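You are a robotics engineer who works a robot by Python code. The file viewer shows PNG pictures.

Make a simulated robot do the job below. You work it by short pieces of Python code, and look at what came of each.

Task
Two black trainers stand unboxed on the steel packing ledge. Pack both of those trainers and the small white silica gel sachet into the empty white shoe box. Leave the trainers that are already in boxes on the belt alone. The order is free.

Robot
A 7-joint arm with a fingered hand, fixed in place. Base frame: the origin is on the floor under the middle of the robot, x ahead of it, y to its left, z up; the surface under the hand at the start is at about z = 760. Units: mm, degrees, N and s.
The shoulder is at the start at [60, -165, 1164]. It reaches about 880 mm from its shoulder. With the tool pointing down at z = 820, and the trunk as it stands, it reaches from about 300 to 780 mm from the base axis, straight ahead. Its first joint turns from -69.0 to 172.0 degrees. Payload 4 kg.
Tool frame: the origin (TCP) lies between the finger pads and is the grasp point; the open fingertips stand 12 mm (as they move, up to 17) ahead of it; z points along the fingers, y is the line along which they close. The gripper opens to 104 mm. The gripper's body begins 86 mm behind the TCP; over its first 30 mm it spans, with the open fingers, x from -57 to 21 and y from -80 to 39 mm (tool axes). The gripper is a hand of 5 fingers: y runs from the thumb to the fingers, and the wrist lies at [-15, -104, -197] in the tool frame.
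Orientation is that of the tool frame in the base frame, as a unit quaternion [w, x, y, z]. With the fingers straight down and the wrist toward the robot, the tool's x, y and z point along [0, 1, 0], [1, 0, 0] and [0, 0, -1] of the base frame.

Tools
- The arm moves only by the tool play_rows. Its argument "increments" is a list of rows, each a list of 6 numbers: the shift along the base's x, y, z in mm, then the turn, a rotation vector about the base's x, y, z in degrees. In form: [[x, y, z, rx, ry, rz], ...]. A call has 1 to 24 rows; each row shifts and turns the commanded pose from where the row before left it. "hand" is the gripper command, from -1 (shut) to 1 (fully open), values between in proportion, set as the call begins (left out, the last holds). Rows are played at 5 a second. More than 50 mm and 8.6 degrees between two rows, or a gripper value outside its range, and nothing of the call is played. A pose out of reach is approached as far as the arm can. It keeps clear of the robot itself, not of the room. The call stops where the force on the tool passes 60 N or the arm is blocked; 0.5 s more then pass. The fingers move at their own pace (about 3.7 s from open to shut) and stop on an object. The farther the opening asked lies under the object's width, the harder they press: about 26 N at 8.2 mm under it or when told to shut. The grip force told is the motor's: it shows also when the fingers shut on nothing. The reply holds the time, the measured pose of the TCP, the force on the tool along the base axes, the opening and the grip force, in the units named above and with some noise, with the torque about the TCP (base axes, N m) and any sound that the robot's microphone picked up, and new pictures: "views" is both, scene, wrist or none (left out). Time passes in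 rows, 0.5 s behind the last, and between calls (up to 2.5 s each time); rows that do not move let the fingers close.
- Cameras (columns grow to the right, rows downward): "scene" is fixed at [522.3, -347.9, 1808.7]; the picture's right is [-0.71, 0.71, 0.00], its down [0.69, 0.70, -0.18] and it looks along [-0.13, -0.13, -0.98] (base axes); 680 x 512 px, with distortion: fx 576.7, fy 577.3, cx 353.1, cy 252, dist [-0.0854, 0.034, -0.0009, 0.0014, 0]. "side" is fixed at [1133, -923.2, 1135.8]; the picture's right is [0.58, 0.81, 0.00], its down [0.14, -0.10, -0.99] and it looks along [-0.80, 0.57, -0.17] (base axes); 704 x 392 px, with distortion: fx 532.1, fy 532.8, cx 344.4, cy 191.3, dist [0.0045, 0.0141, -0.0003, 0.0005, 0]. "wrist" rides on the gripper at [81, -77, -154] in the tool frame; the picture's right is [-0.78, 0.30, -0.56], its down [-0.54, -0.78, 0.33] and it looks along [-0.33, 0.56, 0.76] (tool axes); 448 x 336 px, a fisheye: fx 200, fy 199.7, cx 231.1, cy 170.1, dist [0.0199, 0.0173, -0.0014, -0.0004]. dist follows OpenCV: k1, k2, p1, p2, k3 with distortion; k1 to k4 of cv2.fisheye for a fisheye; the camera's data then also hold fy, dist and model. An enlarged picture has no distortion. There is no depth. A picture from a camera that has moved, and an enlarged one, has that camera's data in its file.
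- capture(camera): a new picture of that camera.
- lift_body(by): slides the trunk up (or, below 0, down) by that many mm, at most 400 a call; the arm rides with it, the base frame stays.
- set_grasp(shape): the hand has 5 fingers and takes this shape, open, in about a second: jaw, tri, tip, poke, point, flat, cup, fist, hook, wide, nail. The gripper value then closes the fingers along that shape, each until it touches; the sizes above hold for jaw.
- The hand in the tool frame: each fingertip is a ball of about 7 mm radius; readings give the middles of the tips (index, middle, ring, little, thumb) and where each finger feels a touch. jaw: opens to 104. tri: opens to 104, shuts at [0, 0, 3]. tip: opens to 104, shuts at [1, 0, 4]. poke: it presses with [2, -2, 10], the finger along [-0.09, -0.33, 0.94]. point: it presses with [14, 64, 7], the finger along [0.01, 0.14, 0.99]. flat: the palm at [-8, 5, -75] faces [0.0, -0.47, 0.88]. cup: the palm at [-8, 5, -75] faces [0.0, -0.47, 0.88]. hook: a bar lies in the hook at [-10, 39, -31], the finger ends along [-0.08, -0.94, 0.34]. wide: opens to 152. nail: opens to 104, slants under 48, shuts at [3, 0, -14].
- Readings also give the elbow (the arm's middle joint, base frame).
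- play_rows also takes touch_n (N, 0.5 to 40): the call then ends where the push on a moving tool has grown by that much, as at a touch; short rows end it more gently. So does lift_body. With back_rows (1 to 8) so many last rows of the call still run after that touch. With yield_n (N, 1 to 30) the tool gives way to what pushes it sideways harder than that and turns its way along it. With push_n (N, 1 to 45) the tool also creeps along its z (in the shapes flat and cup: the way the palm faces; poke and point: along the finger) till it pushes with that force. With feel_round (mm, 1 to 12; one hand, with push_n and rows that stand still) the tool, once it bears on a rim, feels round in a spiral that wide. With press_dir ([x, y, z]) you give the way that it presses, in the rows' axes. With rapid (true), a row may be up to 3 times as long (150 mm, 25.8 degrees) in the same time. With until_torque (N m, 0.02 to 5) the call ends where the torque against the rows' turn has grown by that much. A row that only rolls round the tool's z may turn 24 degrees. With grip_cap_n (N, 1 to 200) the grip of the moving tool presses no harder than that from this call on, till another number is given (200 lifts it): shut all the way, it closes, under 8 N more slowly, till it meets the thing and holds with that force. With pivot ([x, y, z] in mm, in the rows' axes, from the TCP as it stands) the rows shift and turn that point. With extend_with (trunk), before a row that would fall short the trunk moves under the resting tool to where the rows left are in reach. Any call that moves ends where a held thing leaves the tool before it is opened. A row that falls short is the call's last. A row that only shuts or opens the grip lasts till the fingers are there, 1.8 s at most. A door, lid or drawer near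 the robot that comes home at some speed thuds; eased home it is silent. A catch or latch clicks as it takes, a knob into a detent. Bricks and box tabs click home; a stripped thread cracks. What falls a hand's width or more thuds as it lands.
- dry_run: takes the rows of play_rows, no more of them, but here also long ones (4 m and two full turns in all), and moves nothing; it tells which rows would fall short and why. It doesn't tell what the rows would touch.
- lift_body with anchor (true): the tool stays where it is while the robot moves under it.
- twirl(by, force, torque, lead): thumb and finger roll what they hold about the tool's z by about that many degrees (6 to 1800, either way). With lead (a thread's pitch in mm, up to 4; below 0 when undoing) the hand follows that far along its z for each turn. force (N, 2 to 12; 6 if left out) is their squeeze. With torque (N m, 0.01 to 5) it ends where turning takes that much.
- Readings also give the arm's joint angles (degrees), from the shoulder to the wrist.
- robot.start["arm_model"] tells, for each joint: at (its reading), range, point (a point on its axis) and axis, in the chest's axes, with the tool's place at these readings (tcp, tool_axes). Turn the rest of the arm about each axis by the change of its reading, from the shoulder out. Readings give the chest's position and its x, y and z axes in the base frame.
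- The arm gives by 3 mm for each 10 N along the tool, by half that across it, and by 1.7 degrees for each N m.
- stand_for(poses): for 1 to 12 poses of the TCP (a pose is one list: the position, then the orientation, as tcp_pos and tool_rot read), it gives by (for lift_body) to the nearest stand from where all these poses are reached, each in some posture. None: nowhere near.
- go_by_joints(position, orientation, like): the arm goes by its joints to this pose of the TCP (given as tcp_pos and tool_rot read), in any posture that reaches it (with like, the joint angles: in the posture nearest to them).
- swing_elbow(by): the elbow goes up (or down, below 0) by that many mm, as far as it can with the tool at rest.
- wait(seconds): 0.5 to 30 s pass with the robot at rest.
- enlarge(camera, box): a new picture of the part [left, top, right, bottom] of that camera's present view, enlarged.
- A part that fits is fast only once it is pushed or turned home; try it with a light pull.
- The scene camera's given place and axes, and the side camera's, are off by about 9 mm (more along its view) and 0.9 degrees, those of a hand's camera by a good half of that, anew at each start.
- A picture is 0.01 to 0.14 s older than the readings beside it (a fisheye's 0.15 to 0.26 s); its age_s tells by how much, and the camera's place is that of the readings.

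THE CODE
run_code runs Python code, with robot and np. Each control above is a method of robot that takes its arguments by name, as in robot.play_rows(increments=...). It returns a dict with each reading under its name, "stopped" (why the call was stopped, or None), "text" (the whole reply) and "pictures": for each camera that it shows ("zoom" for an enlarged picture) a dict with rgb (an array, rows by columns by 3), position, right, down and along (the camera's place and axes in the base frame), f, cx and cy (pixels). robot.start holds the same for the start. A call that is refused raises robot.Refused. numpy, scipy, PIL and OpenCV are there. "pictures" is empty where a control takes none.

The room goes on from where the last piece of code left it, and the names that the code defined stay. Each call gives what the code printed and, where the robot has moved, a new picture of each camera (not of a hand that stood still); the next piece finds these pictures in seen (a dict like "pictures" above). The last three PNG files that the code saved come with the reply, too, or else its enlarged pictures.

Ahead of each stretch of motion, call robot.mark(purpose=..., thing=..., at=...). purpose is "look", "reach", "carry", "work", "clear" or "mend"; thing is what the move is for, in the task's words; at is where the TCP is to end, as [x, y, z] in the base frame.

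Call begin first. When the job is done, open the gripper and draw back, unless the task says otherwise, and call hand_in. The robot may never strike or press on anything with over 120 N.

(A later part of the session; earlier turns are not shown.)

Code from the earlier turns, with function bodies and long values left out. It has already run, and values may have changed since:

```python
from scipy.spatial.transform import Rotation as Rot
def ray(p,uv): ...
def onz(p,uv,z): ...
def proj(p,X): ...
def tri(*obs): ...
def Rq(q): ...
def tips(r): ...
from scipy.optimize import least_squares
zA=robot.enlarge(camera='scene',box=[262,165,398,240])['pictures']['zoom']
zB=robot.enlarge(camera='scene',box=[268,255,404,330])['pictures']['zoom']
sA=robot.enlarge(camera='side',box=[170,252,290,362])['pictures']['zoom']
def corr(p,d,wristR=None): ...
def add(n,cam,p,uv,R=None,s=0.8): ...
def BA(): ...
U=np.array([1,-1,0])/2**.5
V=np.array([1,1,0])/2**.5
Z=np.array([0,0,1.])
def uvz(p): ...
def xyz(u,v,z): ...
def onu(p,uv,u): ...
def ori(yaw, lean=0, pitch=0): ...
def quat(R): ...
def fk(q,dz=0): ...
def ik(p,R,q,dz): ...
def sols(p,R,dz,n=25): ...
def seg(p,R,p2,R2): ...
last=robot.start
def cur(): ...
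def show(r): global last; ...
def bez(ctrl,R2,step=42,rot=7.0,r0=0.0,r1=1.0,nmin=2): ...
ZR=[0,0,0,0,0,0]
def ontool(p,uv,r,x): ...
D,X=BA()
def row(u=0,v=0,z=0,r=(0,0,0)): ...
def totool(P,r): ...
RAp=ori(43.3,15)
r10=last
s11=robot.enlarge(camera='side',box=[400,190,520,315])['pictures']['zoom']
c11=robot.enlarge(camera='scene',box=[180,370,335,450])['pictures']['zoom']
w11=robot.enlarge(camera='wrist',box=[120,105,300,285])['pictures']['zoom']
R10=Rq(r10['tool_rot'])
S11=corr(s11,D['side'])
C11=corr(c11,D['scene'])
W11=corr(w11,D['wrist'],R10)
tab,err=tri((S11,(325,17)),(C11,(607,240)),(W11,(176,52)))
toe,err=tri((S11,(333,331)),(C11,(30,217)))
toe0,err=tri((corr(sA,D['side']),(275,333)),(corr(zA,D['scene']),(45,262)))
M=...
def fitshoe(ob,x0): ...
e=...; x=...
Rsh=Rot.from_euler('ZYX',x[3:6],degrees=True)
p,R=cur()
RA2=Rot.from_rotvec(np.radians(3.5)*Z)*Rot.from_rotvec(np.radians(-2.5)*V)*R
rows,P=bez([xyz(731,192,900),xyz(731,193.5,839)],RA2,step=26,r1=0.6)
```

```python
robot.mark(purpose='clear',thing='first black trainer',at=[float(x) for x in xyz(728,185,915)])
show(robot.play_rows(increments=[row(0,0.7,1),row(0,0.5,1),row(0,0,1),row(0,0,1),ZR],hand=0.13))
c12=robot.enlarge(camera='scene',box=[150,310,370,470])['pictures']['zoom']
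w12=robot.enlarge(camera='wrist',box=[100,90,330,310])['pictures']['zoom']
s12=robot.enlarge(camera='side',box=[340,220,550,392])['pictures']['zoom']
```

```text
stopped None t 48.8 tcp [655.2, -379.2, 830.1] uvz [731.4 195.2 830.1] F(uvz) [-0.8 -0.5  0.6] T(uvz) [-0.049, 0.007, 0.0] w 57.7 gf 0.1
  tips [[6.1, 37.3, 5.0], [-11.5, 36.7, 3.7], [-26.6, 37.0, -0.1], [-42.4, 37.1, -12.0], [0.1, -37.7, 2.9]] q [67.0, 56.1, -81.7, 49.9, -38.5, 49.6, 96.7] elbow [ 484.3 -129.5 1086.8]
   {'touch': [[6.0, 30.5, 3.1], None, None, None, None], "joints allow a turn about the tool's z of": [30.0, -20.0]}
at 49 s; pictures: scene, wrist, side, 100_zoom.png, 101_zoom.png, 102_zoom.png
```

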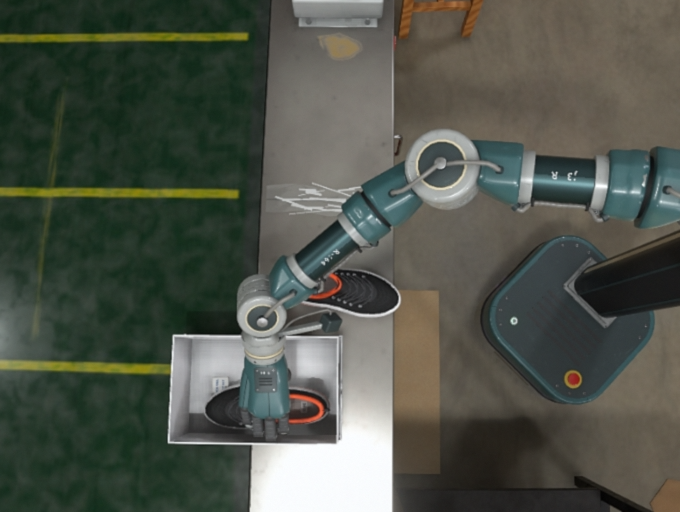

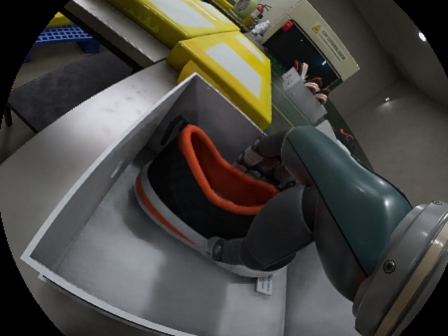

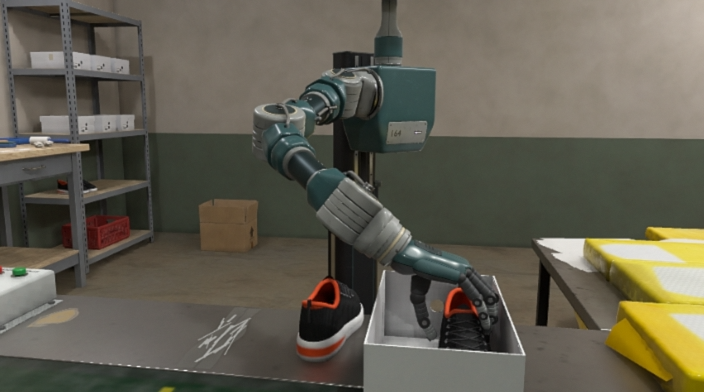

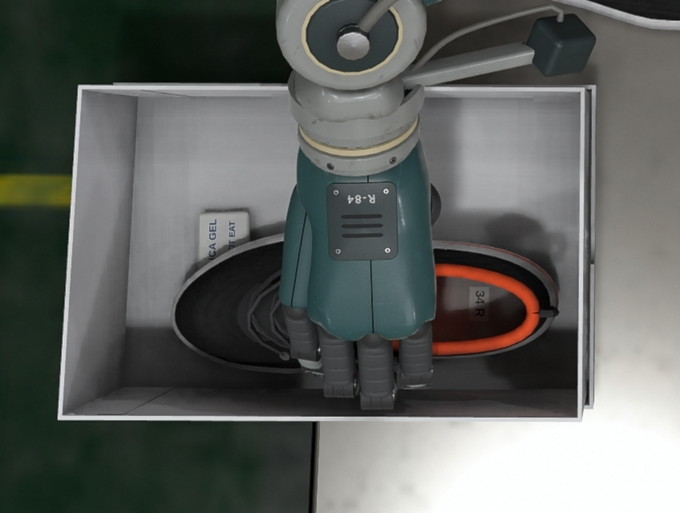

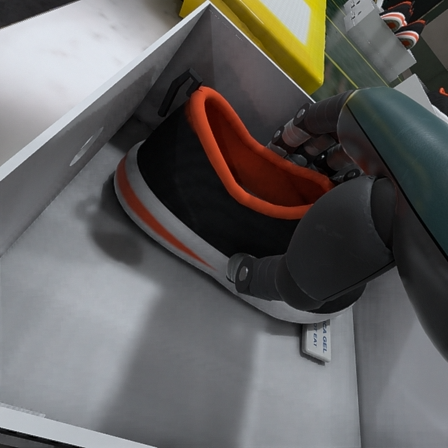

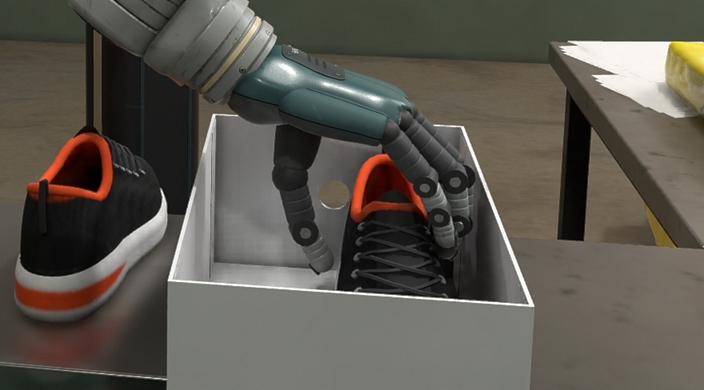

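```python
C12=corr(c12,D['scene'])
for uv,z in [((173,308),793),((185,279),792),((220,256),790),((260,243),788),((282,240),788),((440,241),793),((500,251),793),((545,274),793),((558,302),793),((530,343),793),((470,356),793),((290,373),788),((240,366),788),((195,345),790),((545,314),867)]:
    print(uv,uvz(onz(C12,uv,z)))
cB=corr(zB,D['scene'])
print('B',[uvz(onz(cB,uv,z)) for uv,z in [((62,215),783),((663,290),785),((500,380),778),((520,160),778),((230,284),833),((243,139),833),((62,190),851),((368,212),851)]])
```

```text
(173, 308) [868.7 205.9 793. ]
(185, 279) [863.  189.8 792. ]
(220, 256) [844.2 176.9 790. ]
(260, 243) [821.9 169.4 788. ]
(282, 240) [809.3 167.6 788. ]
(440, 241) [717.5 166.8 793. ]
(500, 251) [682.9 172.  793. ]
(545, 274) [656.8 184.5 793. ]
(558, 302) [649.1 199.9 793. ]
(530, 343) [664.6 222.6 793. ]
(470, 356) [698.4 230.2 793. ]
(290, 373) [801.1 241.3 788. ]
(240, 366) [829.8 237.8 788. ]
(195, 345) [855.7 226.4 790. ]
(545, 314) [652.7 200.3 867. ]
B [array([743.5, -14.3, 783. ]), array([525.5,  10.8, 785. ]), array([583.9,  43.3, 778. ]), array([577.1, -37.1, 778. ]), array([678.2,  15.4, 833. ]), array([674.9, -35.1, 833. ]), array([734.8, -14.1, 851. ]), array([630.6,  -7.7, 851. ])]
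at 49 s; pictures: none, as the robot has not moved
```

```python
p,R=cur()
rows,P=bez([xyz(731,195,890),xyz(729,188,922)],R,step=26)
show(robot.play_rows(increments=rows))
p,R=cur();RB=ori(38.1,0,12);tgtB=xyz(657.6,-7.2,816.5)
rows,P=bez([xyz(722,160,985),xyz(655,-10,990),xyz(652,-8,960),tgtB],RB,step=32,r1=0.65)
print(uvz(P))
t=robot.dry_run(increments=rows)['text'];print(t)
ok=t.startswith('every') and not last['stopped'] and last['force'][2]>-1.3 and not last.get('touch')
if ok:
    robot.mark(purpose='reach',thing='second black trainer',at=[float(x) for x in tgtB])
    print('clearance of knuckles to box wall',[(round(80-(q[1]+73)),round(q[2])) for q in uvz(P) if q[2]<905])
    if all(q[1]+73<79 for q in uvz(P) if q[2]<895): show(robot.play_rows(increments=rows,hand=0.5))
s13=robot.enlarge(camera='side',box=[250,240,410,375])['pictures']['zoom']
c13=robot.enlarge(camera='scene',box=[150,250,420,460])['pictures']['zoom']
```

```text
stopped None t 50.4 tcp [648.1, -382.5, 922.1] uvz [728.7 187.8 922.1] F(uvz) [0.4 0.3 0.6] T(uvz) [-0.007, -0.007, 0.0] w 57.7 gf 0.0
  tips [[6.1, 37.3, 5.0], [-11.5, 36.7, 3.7], [-26.6, 37.0, -0.1], [-43.0, 39.6, -12.1], [-0.4, -36.4, 3.1]] q [77.3, 62.6, -83.8, 59.7, -45.2, 52.7, 109.0] elbow [ 487.1 -160.9 1131.3]
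   {"joints allow a turn about the tool's z of": [30.0, -40.0]}
[[728.7 187.8 922.1]
 [727.3 182.6 930.9]
 [722.5 168.1 944.8]
 [713.  142.  958.6]
 [702.5 113.9 966.8]
 [691.4  85.1 970.3]
 [680.   56.2 968.6]
 [669.1  28.9 959.1]
 [660.8   7.8 938.3]
 [656.9  -2.8 909.5]
 [656.   -6.5 878.7]
 [656.5  -7.3 847.6]
 [657.2  -7.3 826.9]
 [657.6  -7.2 816.5]]
every row is in reach
fingertips at the last pose, as now bent (base frame): [[486.0, -444.0, 811.0], [496.0, -457.0, 814.0], [505.0, -468.0, 822.0], [515.0, -478.0, 837.0], [431.0, -494.0, 813.0]]
clearance of knuckles to box wall [(13, 879), (14, 848), (14, 827), (14, 816)]
stopped None t 53.4 tcp [458.6, -471.2, 814.4] uvz [657.5  -8.9 814.4] F(uvz) [ 0.4  0.5 -0.1] T(uvz) [0.0, -0.014, 0.01] w 75.8 gf 0.0
  tips [[6.2, 45.7, 4.0], [-10.6, 46.0, 4.1], [-26.8, 46.3, 0.1], [-42.1, 46.6, -14.5], [0.1, -46.3, 2.9]] q [71.2, 91.0, -98.1, 93.8, -66.0, 28.4, 122.2] elbow [ 408.4 -306.4 1157.6]
   {"joints allow a turn about the tool's z of": [10.0, -320.0]}
at 53 s; pictures: scene, wrist, side, 107_zoom.png, 108_zoom.png
```

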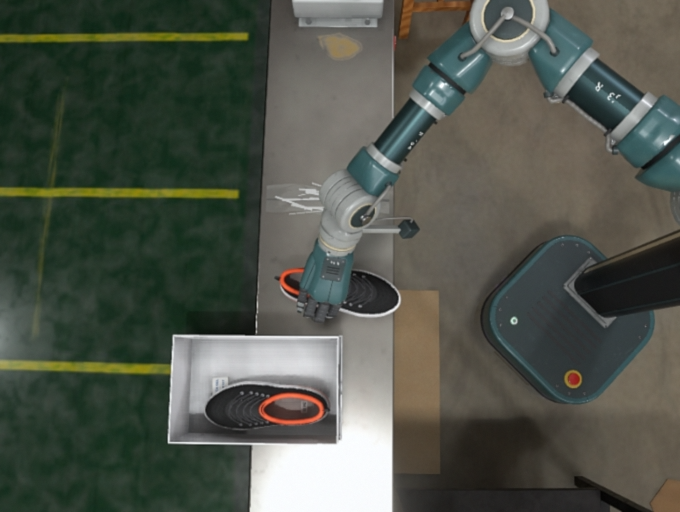

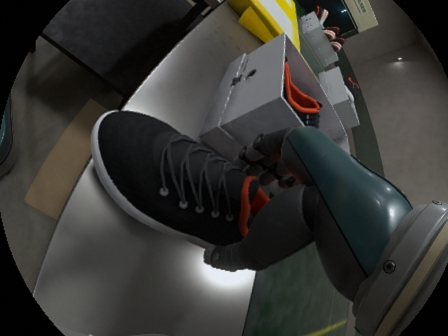

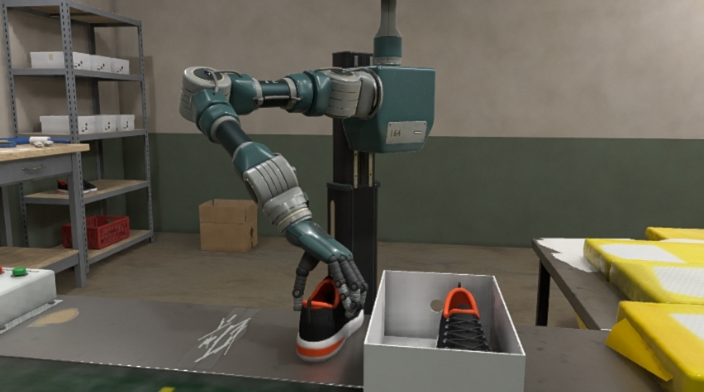

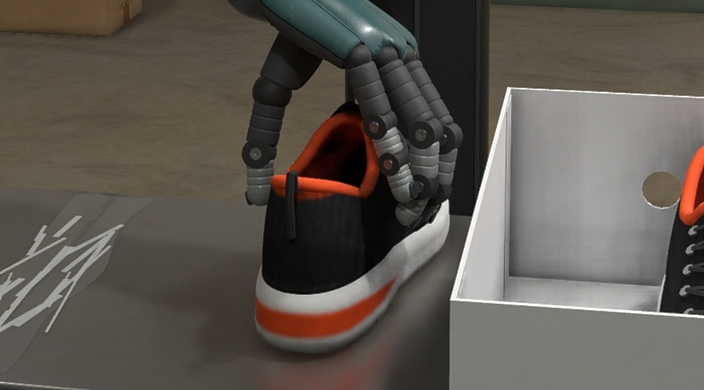

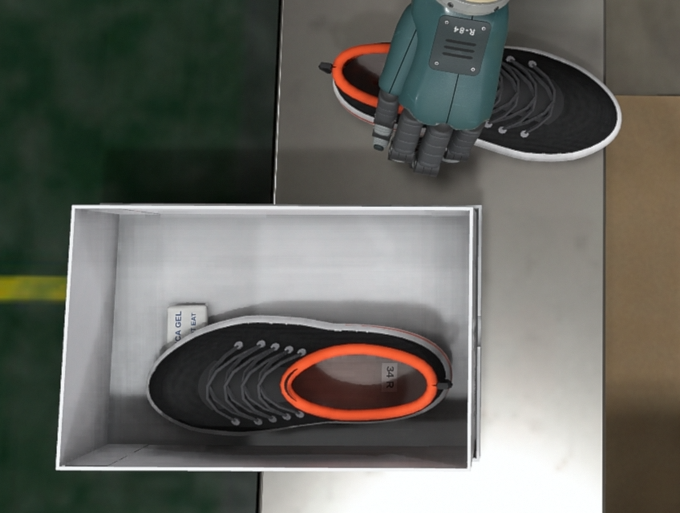

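```python
cbx=robot.enlarge(camera='scene',box=[190,365,345,440])['pictures']['zoom']
sbx=robot.enlarge(camera='side',box=[410,275,520,360])['pictures']['zoom']
show(robot.play_rows(increments=[row(0,1.7,2)]+[ZR]*8,hand=-1,grip_cap_n=20))
r14=last
s14=robot.enlarge(camera='side',box=[250,240,410,375])['pictures']['zoom']
p,R=cur()
RBp=Rot.from_rotvec(np.radians(-12)*U)*Rot.from_rotvec(np.radians(8)*Z)*RB
tgt=xyz(784,137,962)
rowsB,P=bez([p+[0,0,170],xyz(665,-5,1010),xyz(770,125,1005),tgt],RBp,step=30,r0=0.35,r1=0.95)
print(uvz(P))
print(robot.dry_run(increments=rowsB+[row(2,-2,-140)])['text'])
```

```text
stopped None t 55.7 tcp [461.4, -469.0, 817.0] uvz [657.9  -5.4 817. ] F(uvz) [ 0.5 -0.6  0.1] T(uvz) [0.0, -0.014, 0.0] w 41.6 gf 19.8
  tips [[6.5, 27.3, 4.5], [-11.5, 26.1, 3.2], [-28.3, 25.7, 0.0], [-42.1, 27.3, -11.2], [1.7, -28.7, 1.7]] q [71.4, 90.9, -97.8, 94.0, -66.8, 28.7, 123.2] elbow [ 409.  -303.6 1157.3]
   {'mean force': [-0.07, -0.19, 0.05], 'touch': [[6.4, 23.0, 3.7], [-10.6, 20.7, 3.8], [-27.2, 19.6, -0.1], None, [1.3, -24.2, 2.9]], "joints allow a turn about the tool's z of": [10.0, -320.0]}
[[657.9  -5.4 817. ]
 [657.9  -5.4 826.4]
 [658.   -5.3 845.1]
 [658.5  -5.  873.1]
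 [660.   -3.7 901.1]
 [663.2  -0.6 928.8]
 [669.9   6.4 955. ]
 [681.9  19.7 976.4]
 [698.3  38.4 988.9]
 [716.3  59.3 993.7]
 [734.5  80.6 993.4]
 [752.5 101.7 989. ]
 [769.9 121.8 980. ]
 [780.2 133.3 969.6]
 [784.  137.  962. ]]
every row is in reach
fingertips at the last pose, as now bent (base frame): [[665.0, -438.0, 812.0], [676.0, -450.0, 817.0], [688.0, -461.0, 823.0], [700.0, -465.0, 837.0], [630.0, -481.0, 827.0]]
at 56 s; pictures: scene, wrist, side, 110_zoom.png, 111_zoom.png, 113_zoom.png
```

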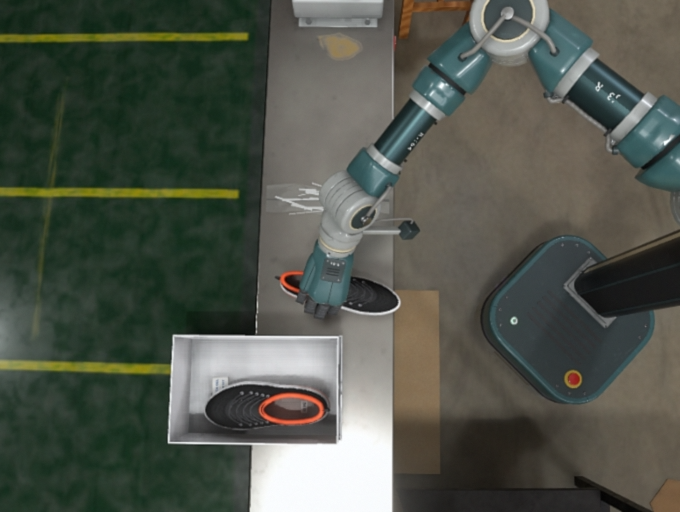

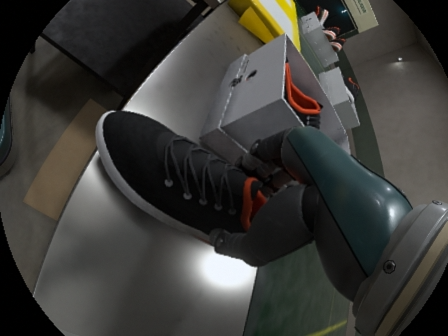

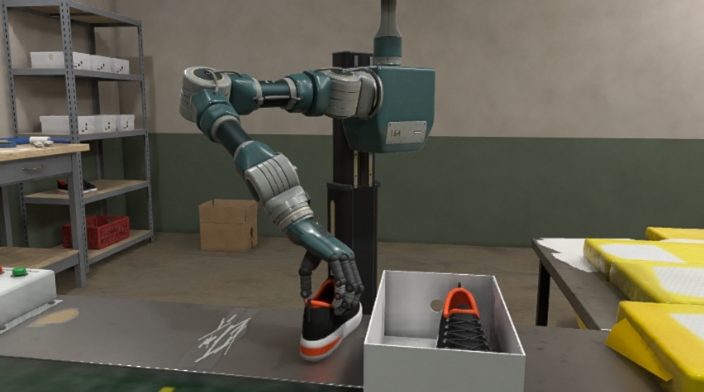

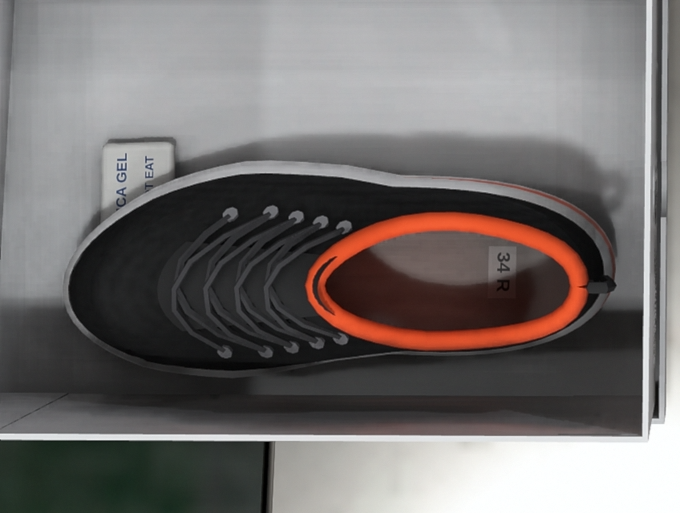

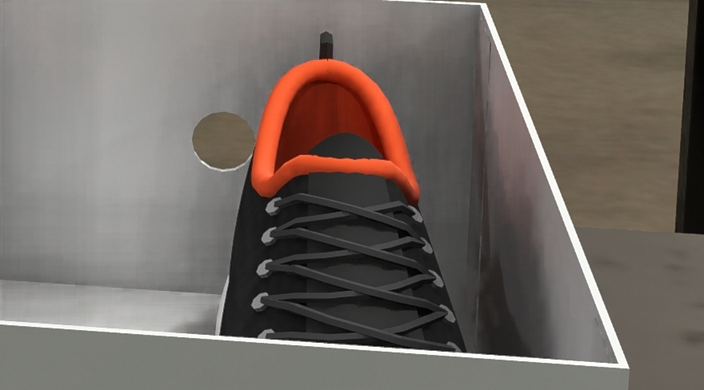

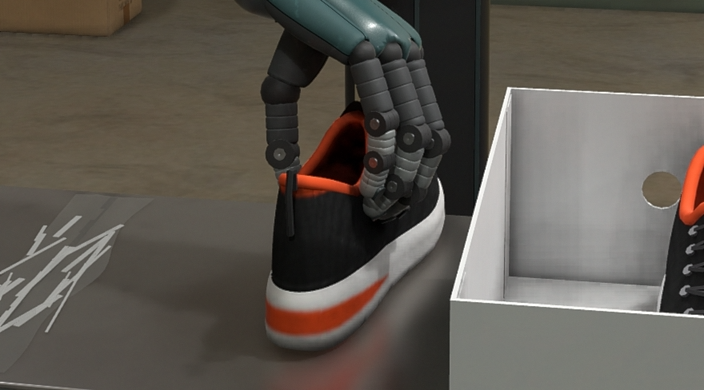

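```python
Cx=corr(cbx,D['scene']);Sx=corr(sbx,D['side'])
print('A inner edge',[uvz(onz(Cx,uv,z))[:2] for uv,z in [((150,185),788),((210,166),786),((265,159),786),((330,163),787),((400,175),788),((480,179),788),((560,196),788)]])
print('A outer',uvz(onz(Cx,(240,377),786)),uvz(onz(Cx,(460,355),792)),'sachet',uvz(onz(Cx,(104,140),772)),uvz(onz(Cx,(175,141),772)))
for a,b in [((230,214),(258,300)),((224,352),(446,315)),((344,227),(272,205)),((596,287),(327,34))]: print(uvz(tri((Cx,a),(Sx,b))[0]))
robot.mark(purpose='carry',thing='second black trainer',at=[float(x) for x in xyz(786,134,828)])
show(robot.play_rows(increments=rowsB))
r15=last
s15=robot.enlarge(camera='side',box=[360,195,490,325])['pictures']['zoom']
c15=robot.enlarge(camera='scene',box=[170,325,345,430])['pictures']['zoom']
w15=robot.enlarge(camera='wrist',box=[80,90,280,280])['pictures']['zoom']
```

```text
A inner edge [array([837.9, 168.8]), array([814.4, 161.1]), array([792.2, 158.1]), array([765.5, 159.3]), array([736.8, 163.7]), array([704.4, 164.9]), array([671.8, 171.2])]
A outer [798.3 243.3 786. ] [709.9 233.1 792. ] sachet [861.5 151.8 772. ] [832.2 151.8 772. ]
[795.3 176.  838.2]
[795.1 227.3 837.8]
[749.8 180.3 847.9]
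[652.5 199.8 869.4]
stopped None t 59.1 tcp [651.8, -456.6, 963.0] uvz [783.8 138.  963. ] F(uvz) [ 1.2  0.5 -1.9] T(uvz) [-0.035, 0.035, -0.03] w 29.6 gf 19.7
  tips [[5.5, 21.2, 3.2], [-11.3, 20.0, 2.9], [-28.1, 18.8, -1.1], [-41.4, 19.5, -11.9], [0.5, -22.8, 3.1]] q [86.1, 55.5, -81.5, 51.5, -81.4, 68.9, 122.2] elbow [ 497.  -116.2 1165.9]
   {'touch': [[5.7, 15.7, 3.6], [-11.1, 16.2, 3.9], [-26.9, 13.7, -0.9], None, [-0.2, -18.4, 3.4]], "joints allow a turn about the tool's z of": [30.0, -20.0]}
at 59 s; pictures: scene, wrist, side, 117_zoom.png, 118_zoom.png, 119_zoom.png
```

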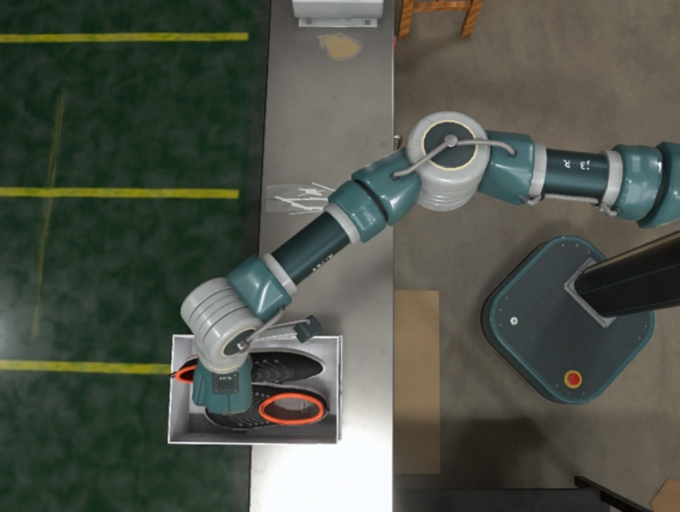

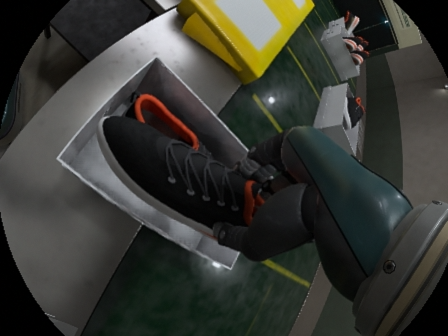

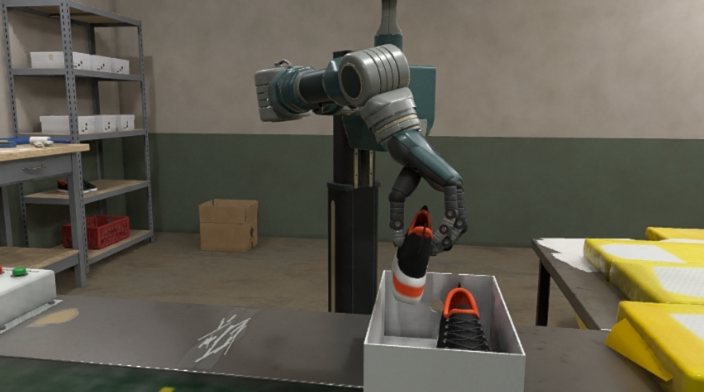

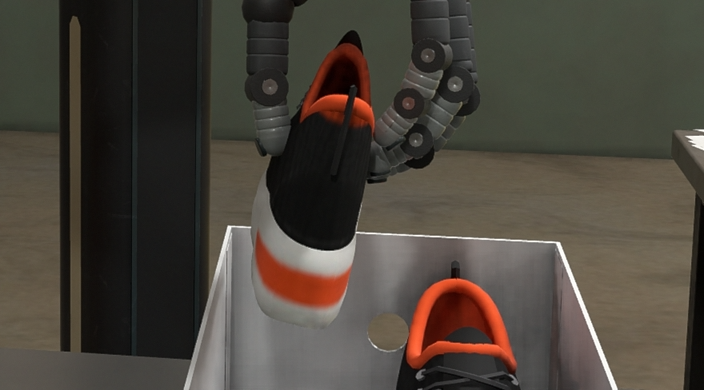

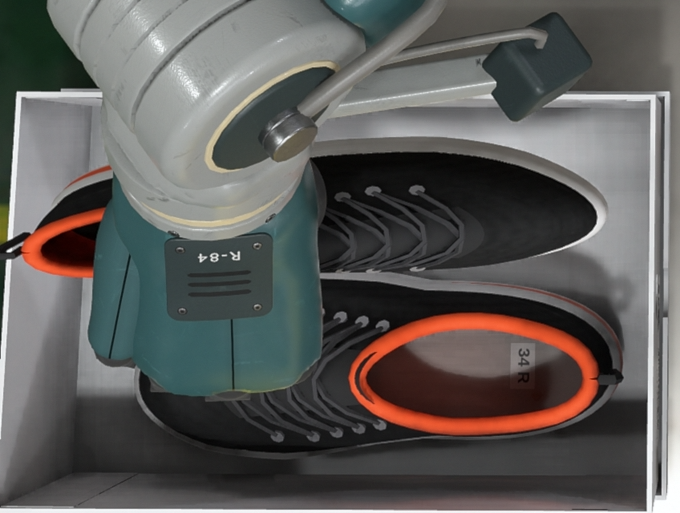

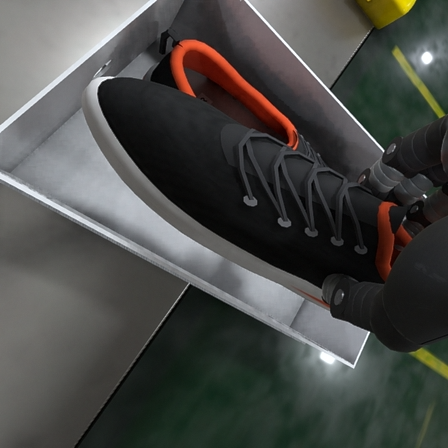

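```python
R15=Rq(r15['tool_rot']);S15=corr(s15,D['side']);C15=corr(c15,D['scene']);W15=corr(w15,D['wrist'],R15)
M['toeL']=(M['toe'][0],-3,M['toe'][2])
x,e=fitshoe([('tab',S15,(353,88)),('hc',S15,(340,99)),('hc',C15,(27,251)),('toeL',C15,(598,213)),('toeL',W15,(101,82)),('e1+',C15,(417,189)),('e1+',W15,(250,202)),('e1-',C15,(419,270)),('e5+',W15,(360,248))],[784,138,963,180,0,12,0.6])
print(x.round(2).tolist(),e)
Rsh=Rot.from_euler('ZYX',x[3:6],degrees=True);t15=uvz(r15['tcp_pos'])
for n,m in [('tab',(-4,0,85)),('heel',(0,0,20)),('heel in',(40,-30,0)),('heel out',(40,33,6)),('ball in',(150,-38,0)),('ball out',(150,42,6)),('toetip',(220,0,22))]: print(n,x[:3]+Rsh.apply((np.array(m)-[80,0,57])*[1,x[6],1])-t15)
for n,uv,u in [('thMCPout',(241,5),772),('thIPout',(245,87),780),('ringDIP',(416,140),817),('midDIP',(421,153),800),('midPIPout',(481,100),790)]: print(n,onu(S15,uv,u)-t15)
print('wall',onu(S15,(192,385),775))
```

```text
[788.15, 136.01, 964.1, 179.49, 1.4, 14.98, 0.61] 3.298080095255443
tab [87.8  4.5 30.2]
heel [ 85.2 -12.3 -32.7]
heel in [ 45.9   0.7 -57.7]
heel out [ 45.2 -35.2 -41.9]
ball in [-64.    6.4 -61.7]
ball out [-64.9 -39.5 -43.2]
toetip [-134.8   -9.8  -36.1]
thMCPout [-11.8 -40.9  56.8]
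thIPout [ -3.8 -38.   22.3]
ringDIP [33.2 34.  11.6]
midDIP [16.2 36.9  1.8]
midPIPout [ 6.2 60.9 23. ]
wall [775.   78.3 845.8]
at 59 s; pictures: none, as the robot has not moved
```

```python
p,R=cur()
robot.mark(purpose='carry',thing='second black trainer',at=[float(x) for x in xyz(801,132,830)])
rows,P=bez([xyz(795,133.5,915),xyz(801,132.5,846)],R,step=24)
t=robot.dry_run(increments=rows+[row(z=-22)])['text'];print(t)
if t.startswith('every'):
    show(robot.play_rows(increments=rows))
    if not last['stopped'] and last['force'][2]<0:
        dv=float(np.clip(132-uvz(last['tcp_pos'])[1],-3,3))
        show(robot.play_rows(increments=[row(0,dv,-3)]+[row(z=-2.5)]*8,touch_n=2.0))
c16=robot.enlarge(camera='scene',box=[150,310,370,470])['pictures']['zoom']
w16=robot.enlarge(camera='wrist',box=[70,80,310,310])['pictures']['zoom']
s16=robot.enlarge(camera='side',box=[350,250,540,375])['pictures']['zoom']
```

```text
every row is in reach
fingertips at the last pose, as now bent (base frame): [[669.0, -456.0, 816.0], [680.0, -468.0, 819.0], [692.0, -478.0, 827.0], [702.0, -484.0, 840.0], [643.0, -491.0, 826.0]]
stopped None t 61.2 tcp [658.4, -473.2, 846.5] uvz [800.2 131.  846.5] F(uvz) [ 0.  -0.7 -2. ] T(uvz) [0.028, -0.042, 0.06] w 29.7 gf 19.8
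  tips [[5.5, 21.2, 3.2], [-10.6, 20.9, 2.8], [-27.5, 19.0, -0.8], [-41.4, 19.5, -11.9], [-0.7, -22.6, 3.0]] q [74.8, 49.6, -79.7, 38.4, -77.2, 60.2, 111.1] elbow [ 495.4  -86.  1110.4]
   {'touch': [[6.1, 16.6, 3.4], [-9.6, 15.3, 3.9], [-27.2, 15.0, -0.4], None, [0.3, -17.5, 2.8]], "joints allow a turn about the tool's z of": [30.0, -10.0]}
stopped stopped in row 9: the force on the tool changed by as much as was asked; the commanded pose now lies on the row's line, as far along as the tool got t 63.8 tcp [660.5, -472.8, 824.8] uvz [801.4 132.7 824.8] F(uvz) [ 1.1 -0.6 -0.5] T(uvz) [0.007, -0.021, 0.01] w 29.4 gf 20.0
  tips [[5.5, 21.2, 3.2], [-10.5, 21.0, 3.1], [-26.8, 19.1, 0.1], [-41.4, 19.5, -11.9], [-0.7, -22.6, 3.0]] q [72.9, 47.4, -79.1, 34.6, -76.3, 58.9, 108.5] elbow [ 495.7  -77.8 1102.7]
   {'touch': [[6.1, 17.4, 4.7], [-10.6, 15.8, 3.8], [-26.4, 14.9, 0.2], None, [0.1, -17.8, 3.2]], "joints allow a turn about the tool's z of": [30.0, 0.0], 'stopped in row 9': "the force on the tool changed by as much as was asked; the commanded pose now lies on the row's line, as far along as the tool got"}
at 64 s; pictures: scene, wrist, side, 124_zoom.png, 125_zoom.png, 126_zoom.png
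```

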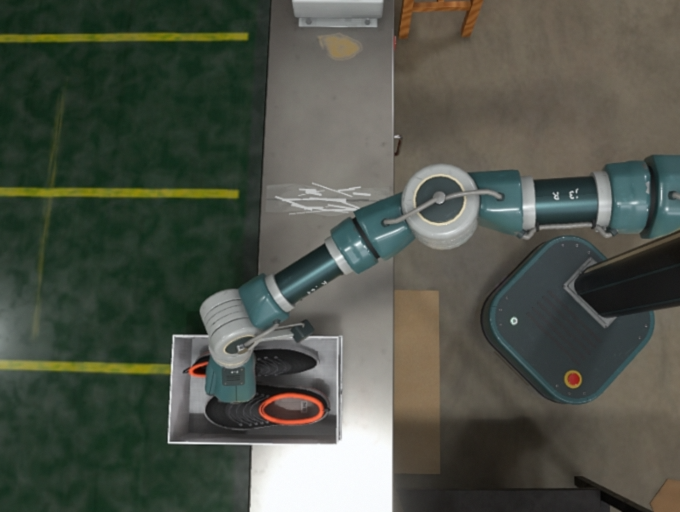

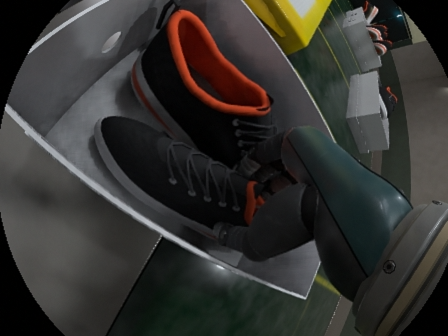

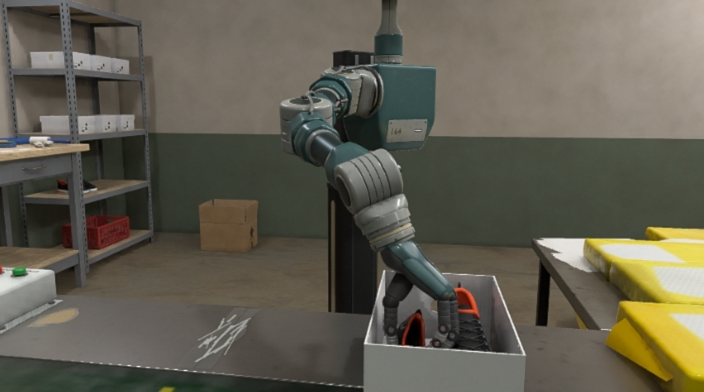

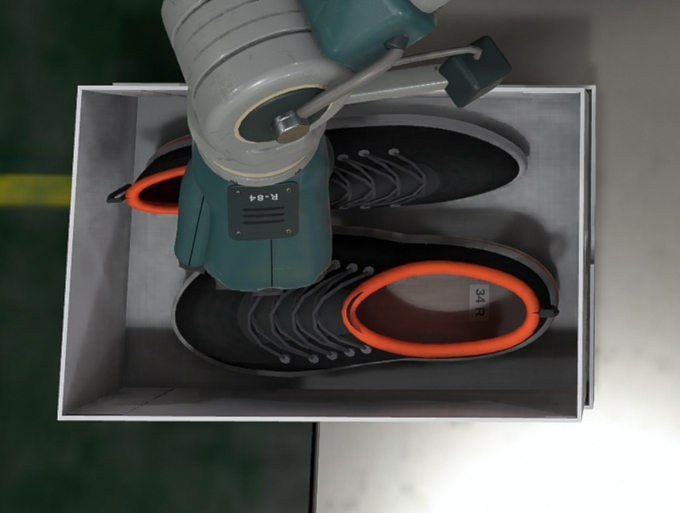

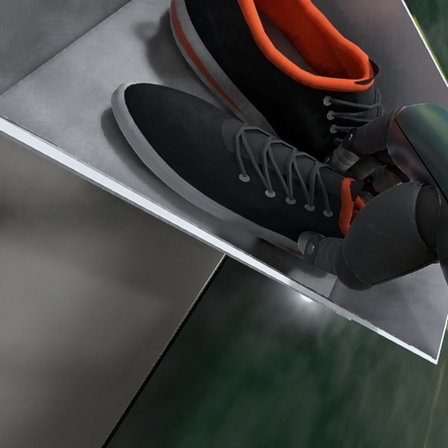

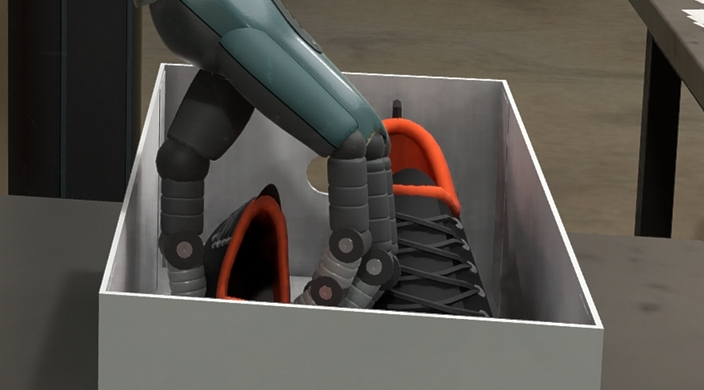

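```python
end=xyz(640,-20,1030)
robot.mark(purpose='clear',thing='second black trainer',at=[float(x) for x in end])
rows=[row(0,v,z) for v,z in [(0.4,0.5),(0.9,2.5),(1,4),(0.9,5),(0.5,6),(0.3,9),(0.5,14),(1,20),(1,24),(0,22)]]
show(robot.play_rows(increments=rows,hand=0.12))
c17=robot.enlarge(camera='scene',box=[150,310,370,470])['pictures']['zoom']
w17=robot.enlarge(camera='wrist',box=[30,40,300,310])['pictures']['zoom']
s17=robot.enlarge(camera='side',box=[350,250,540,375])['pictures']['zoom']
```

```text
stopped None t 67.6 tcp [662.6, -467.6, 932.6] uvz [799.2 137.9 932.6] F(uvz) [ 1.1  0.3 -0.4] T(uvz) [-0.007, -0.021, 0.01] w 59.2 gf 0.0
  tips [[6.8, 36.0, 4.5], [-11.3, 35.6, 4.0], [-27.6, 36.1, 0.7], [-42.1, 40.1, -11.3], [0.0, -36.8, 2.9]] q [83.9, 51.4, -80.2, 42.3, -80.6, 68.2, 116.4] elbow [ 500.   -94.8 1147.7]
   {"joints allow a turn about the tool's z of": [30.0, -10.0]}
at 68 s; pictures: scene, wrist, side, 129_zoom.png, 130_zoom.png, 131_zoom.png
```

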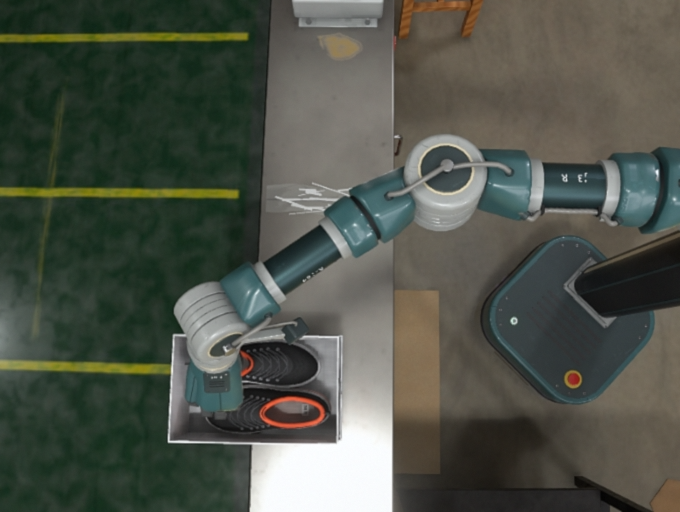

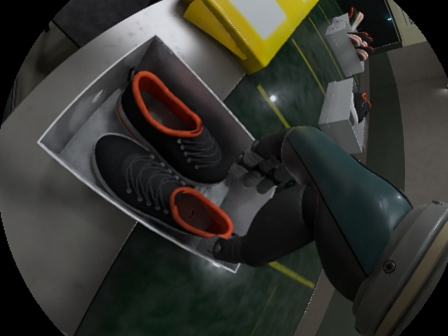

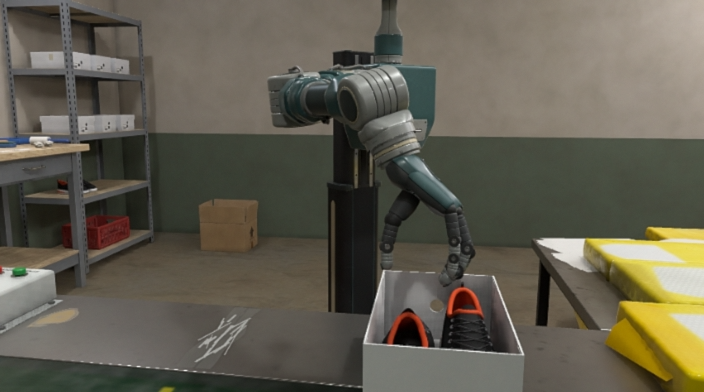

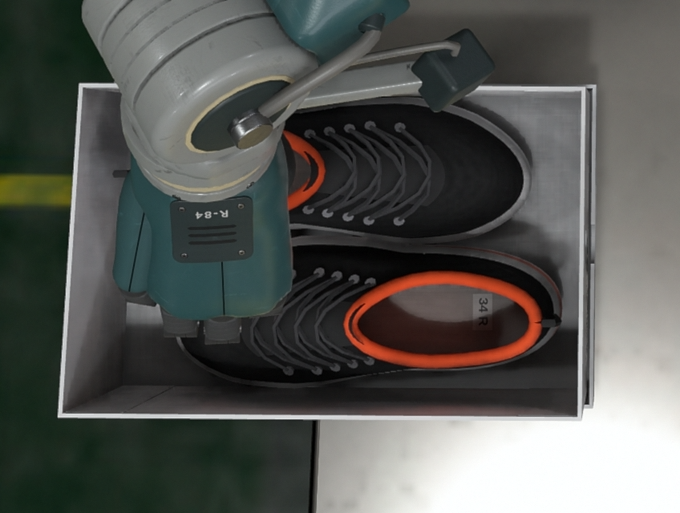

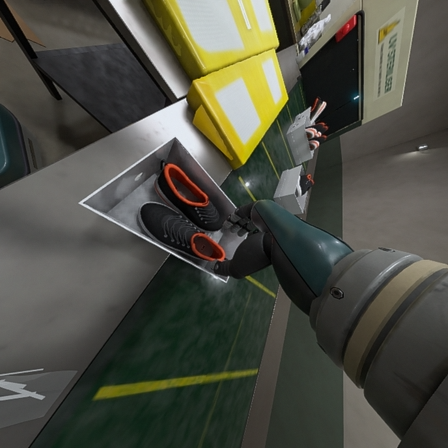

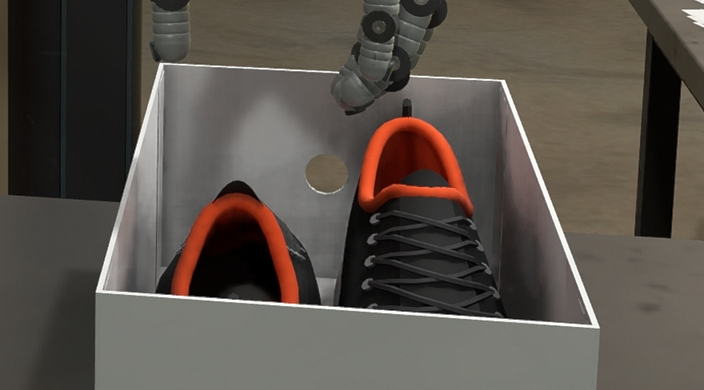

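```python
p,R=cur()
rows,P=bez([p+[0,0,60],end],ori(42,0,6),step=36)
t=robot.dry_run(increments=rows)['text'];print(t)
if t.startswith('every'): show(robot.play_rows(increments=rows,hand=1))
c18=robot.enlarge(camera='scene',box=[150,310,370,470])['pictures']['zoom']
c19=robot.enlarge(camera='scene',box=[180,360,270,420])['pictures']['zoom']
s18=robot.enlarge(camera='side',box=[350,250,540,375])['pictures']['zoom']
```

```text
every row is in reach
fingertips at the last pose, as now bent (base frame): [[463.0, -439.0, 1025.0], [474.0, -452.0, 1027.0], [485.0, -464.0, 1032.0], [497.0, -472.0, 1046.0], [413.0, -493.0, 1026.0]]
stopped None t 70.2 tcp [440.2, -468.0, 1029.5] uvz [ 642.2  -19.7 1029.5] F(uvz) [-0.6 -0.4  0.7] T(uvz) [-0.042, 0.014, 0.02] w 96.5 gf 0.0
  tips [[6.2, 58.2, 3.3], [-11.0, 58.8, 4.7], [-27.9, 59.7, -1.1], [-42.9, 56.9, -19.2], [-0.2, -59.8, 0.7]] q [84.1, 96.4, -73.6, 95.8, -67.0, 69.3, 133.6] elbow [ 387.1 -327.7 1170.4]
   {"joints allow a turn about the tool's z of": [30.0, -310.0]}
at 71 s; pictures: scene, wrist, side, 135_zoom.png, 136_zoom.png, 137_zoom.png
```

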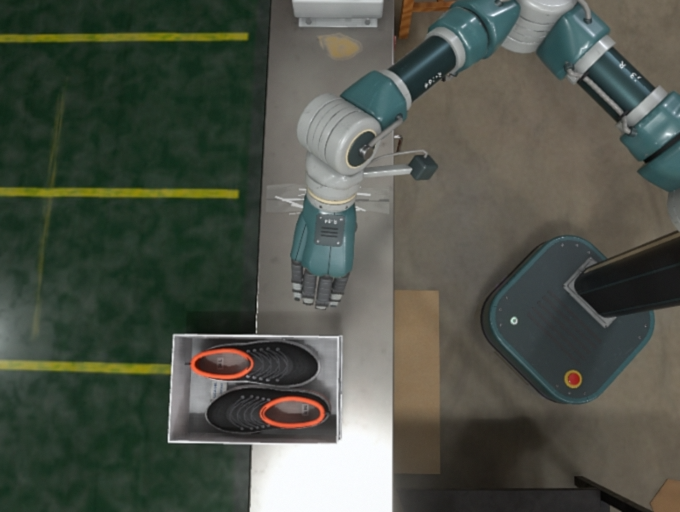

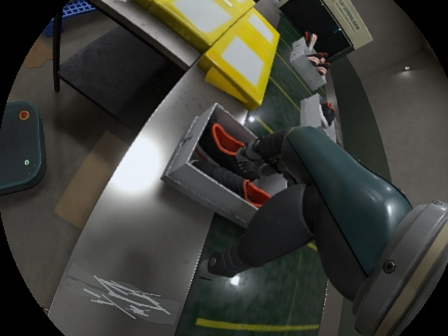

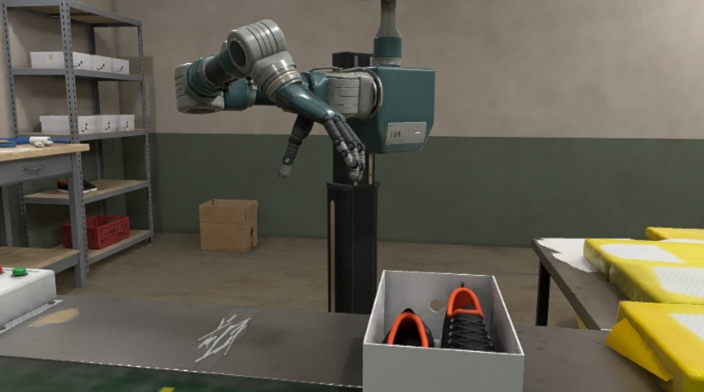

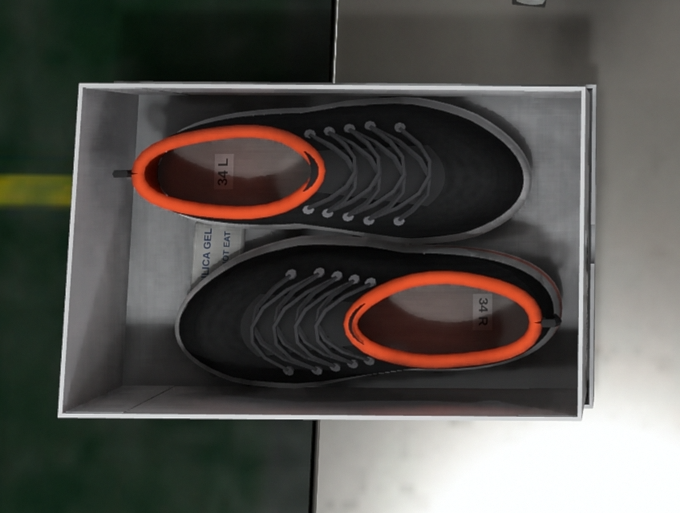

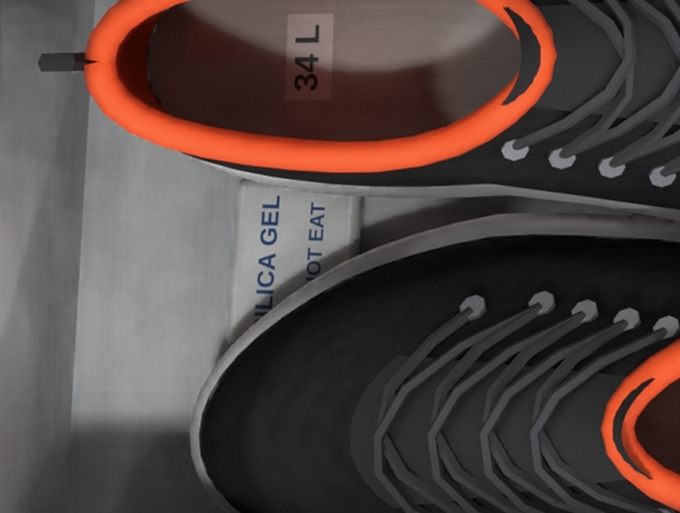

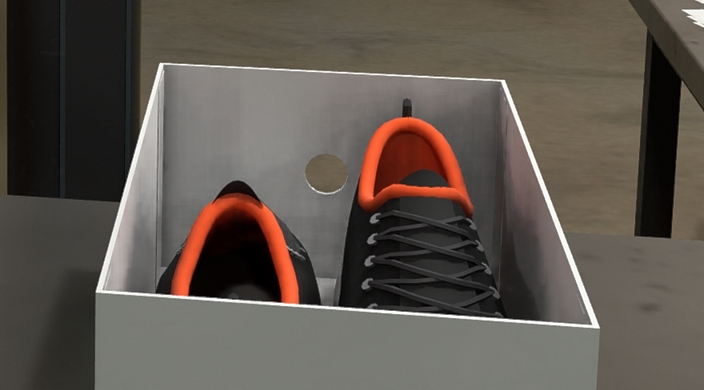

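```python
C=corr(c18,D['scene']);Sd=corr(s18,D['side'])
for n,a,b in [('A tab',(549,322),(407,100)),('A tongue',(356,326),(418,172)),('B tongue',(313,172),(238,181)),('rim TL',(79,84),(96,292)),('rim BL',(58,417),(599,327))]:
    P_,e=tri((C,a),(Sd,b));print(n,uvz(P_),e)
print(uvz(X['boxTL']),uvz(X['boxBL']))
```

```text
A tab [650.4 204.4 869.5] [0.2, 0.2]
A tongue [751.7 205.5 871.2] [1.8, 1.8]
B tongue [777.9 127.6 871.9] [0.4, 0.4]
rim TL [904.7  82.9 876.9] [0.4, 0.4]
rim BL [903.3 254.1 877.4] [0.0, 0.0]
[904.4  83.7 877.1] [903.7 255.1 877.2]
at 71 s; pictures: none, as the robot has not moved
```

Request:
hand_in()

```text
Handed in.
```

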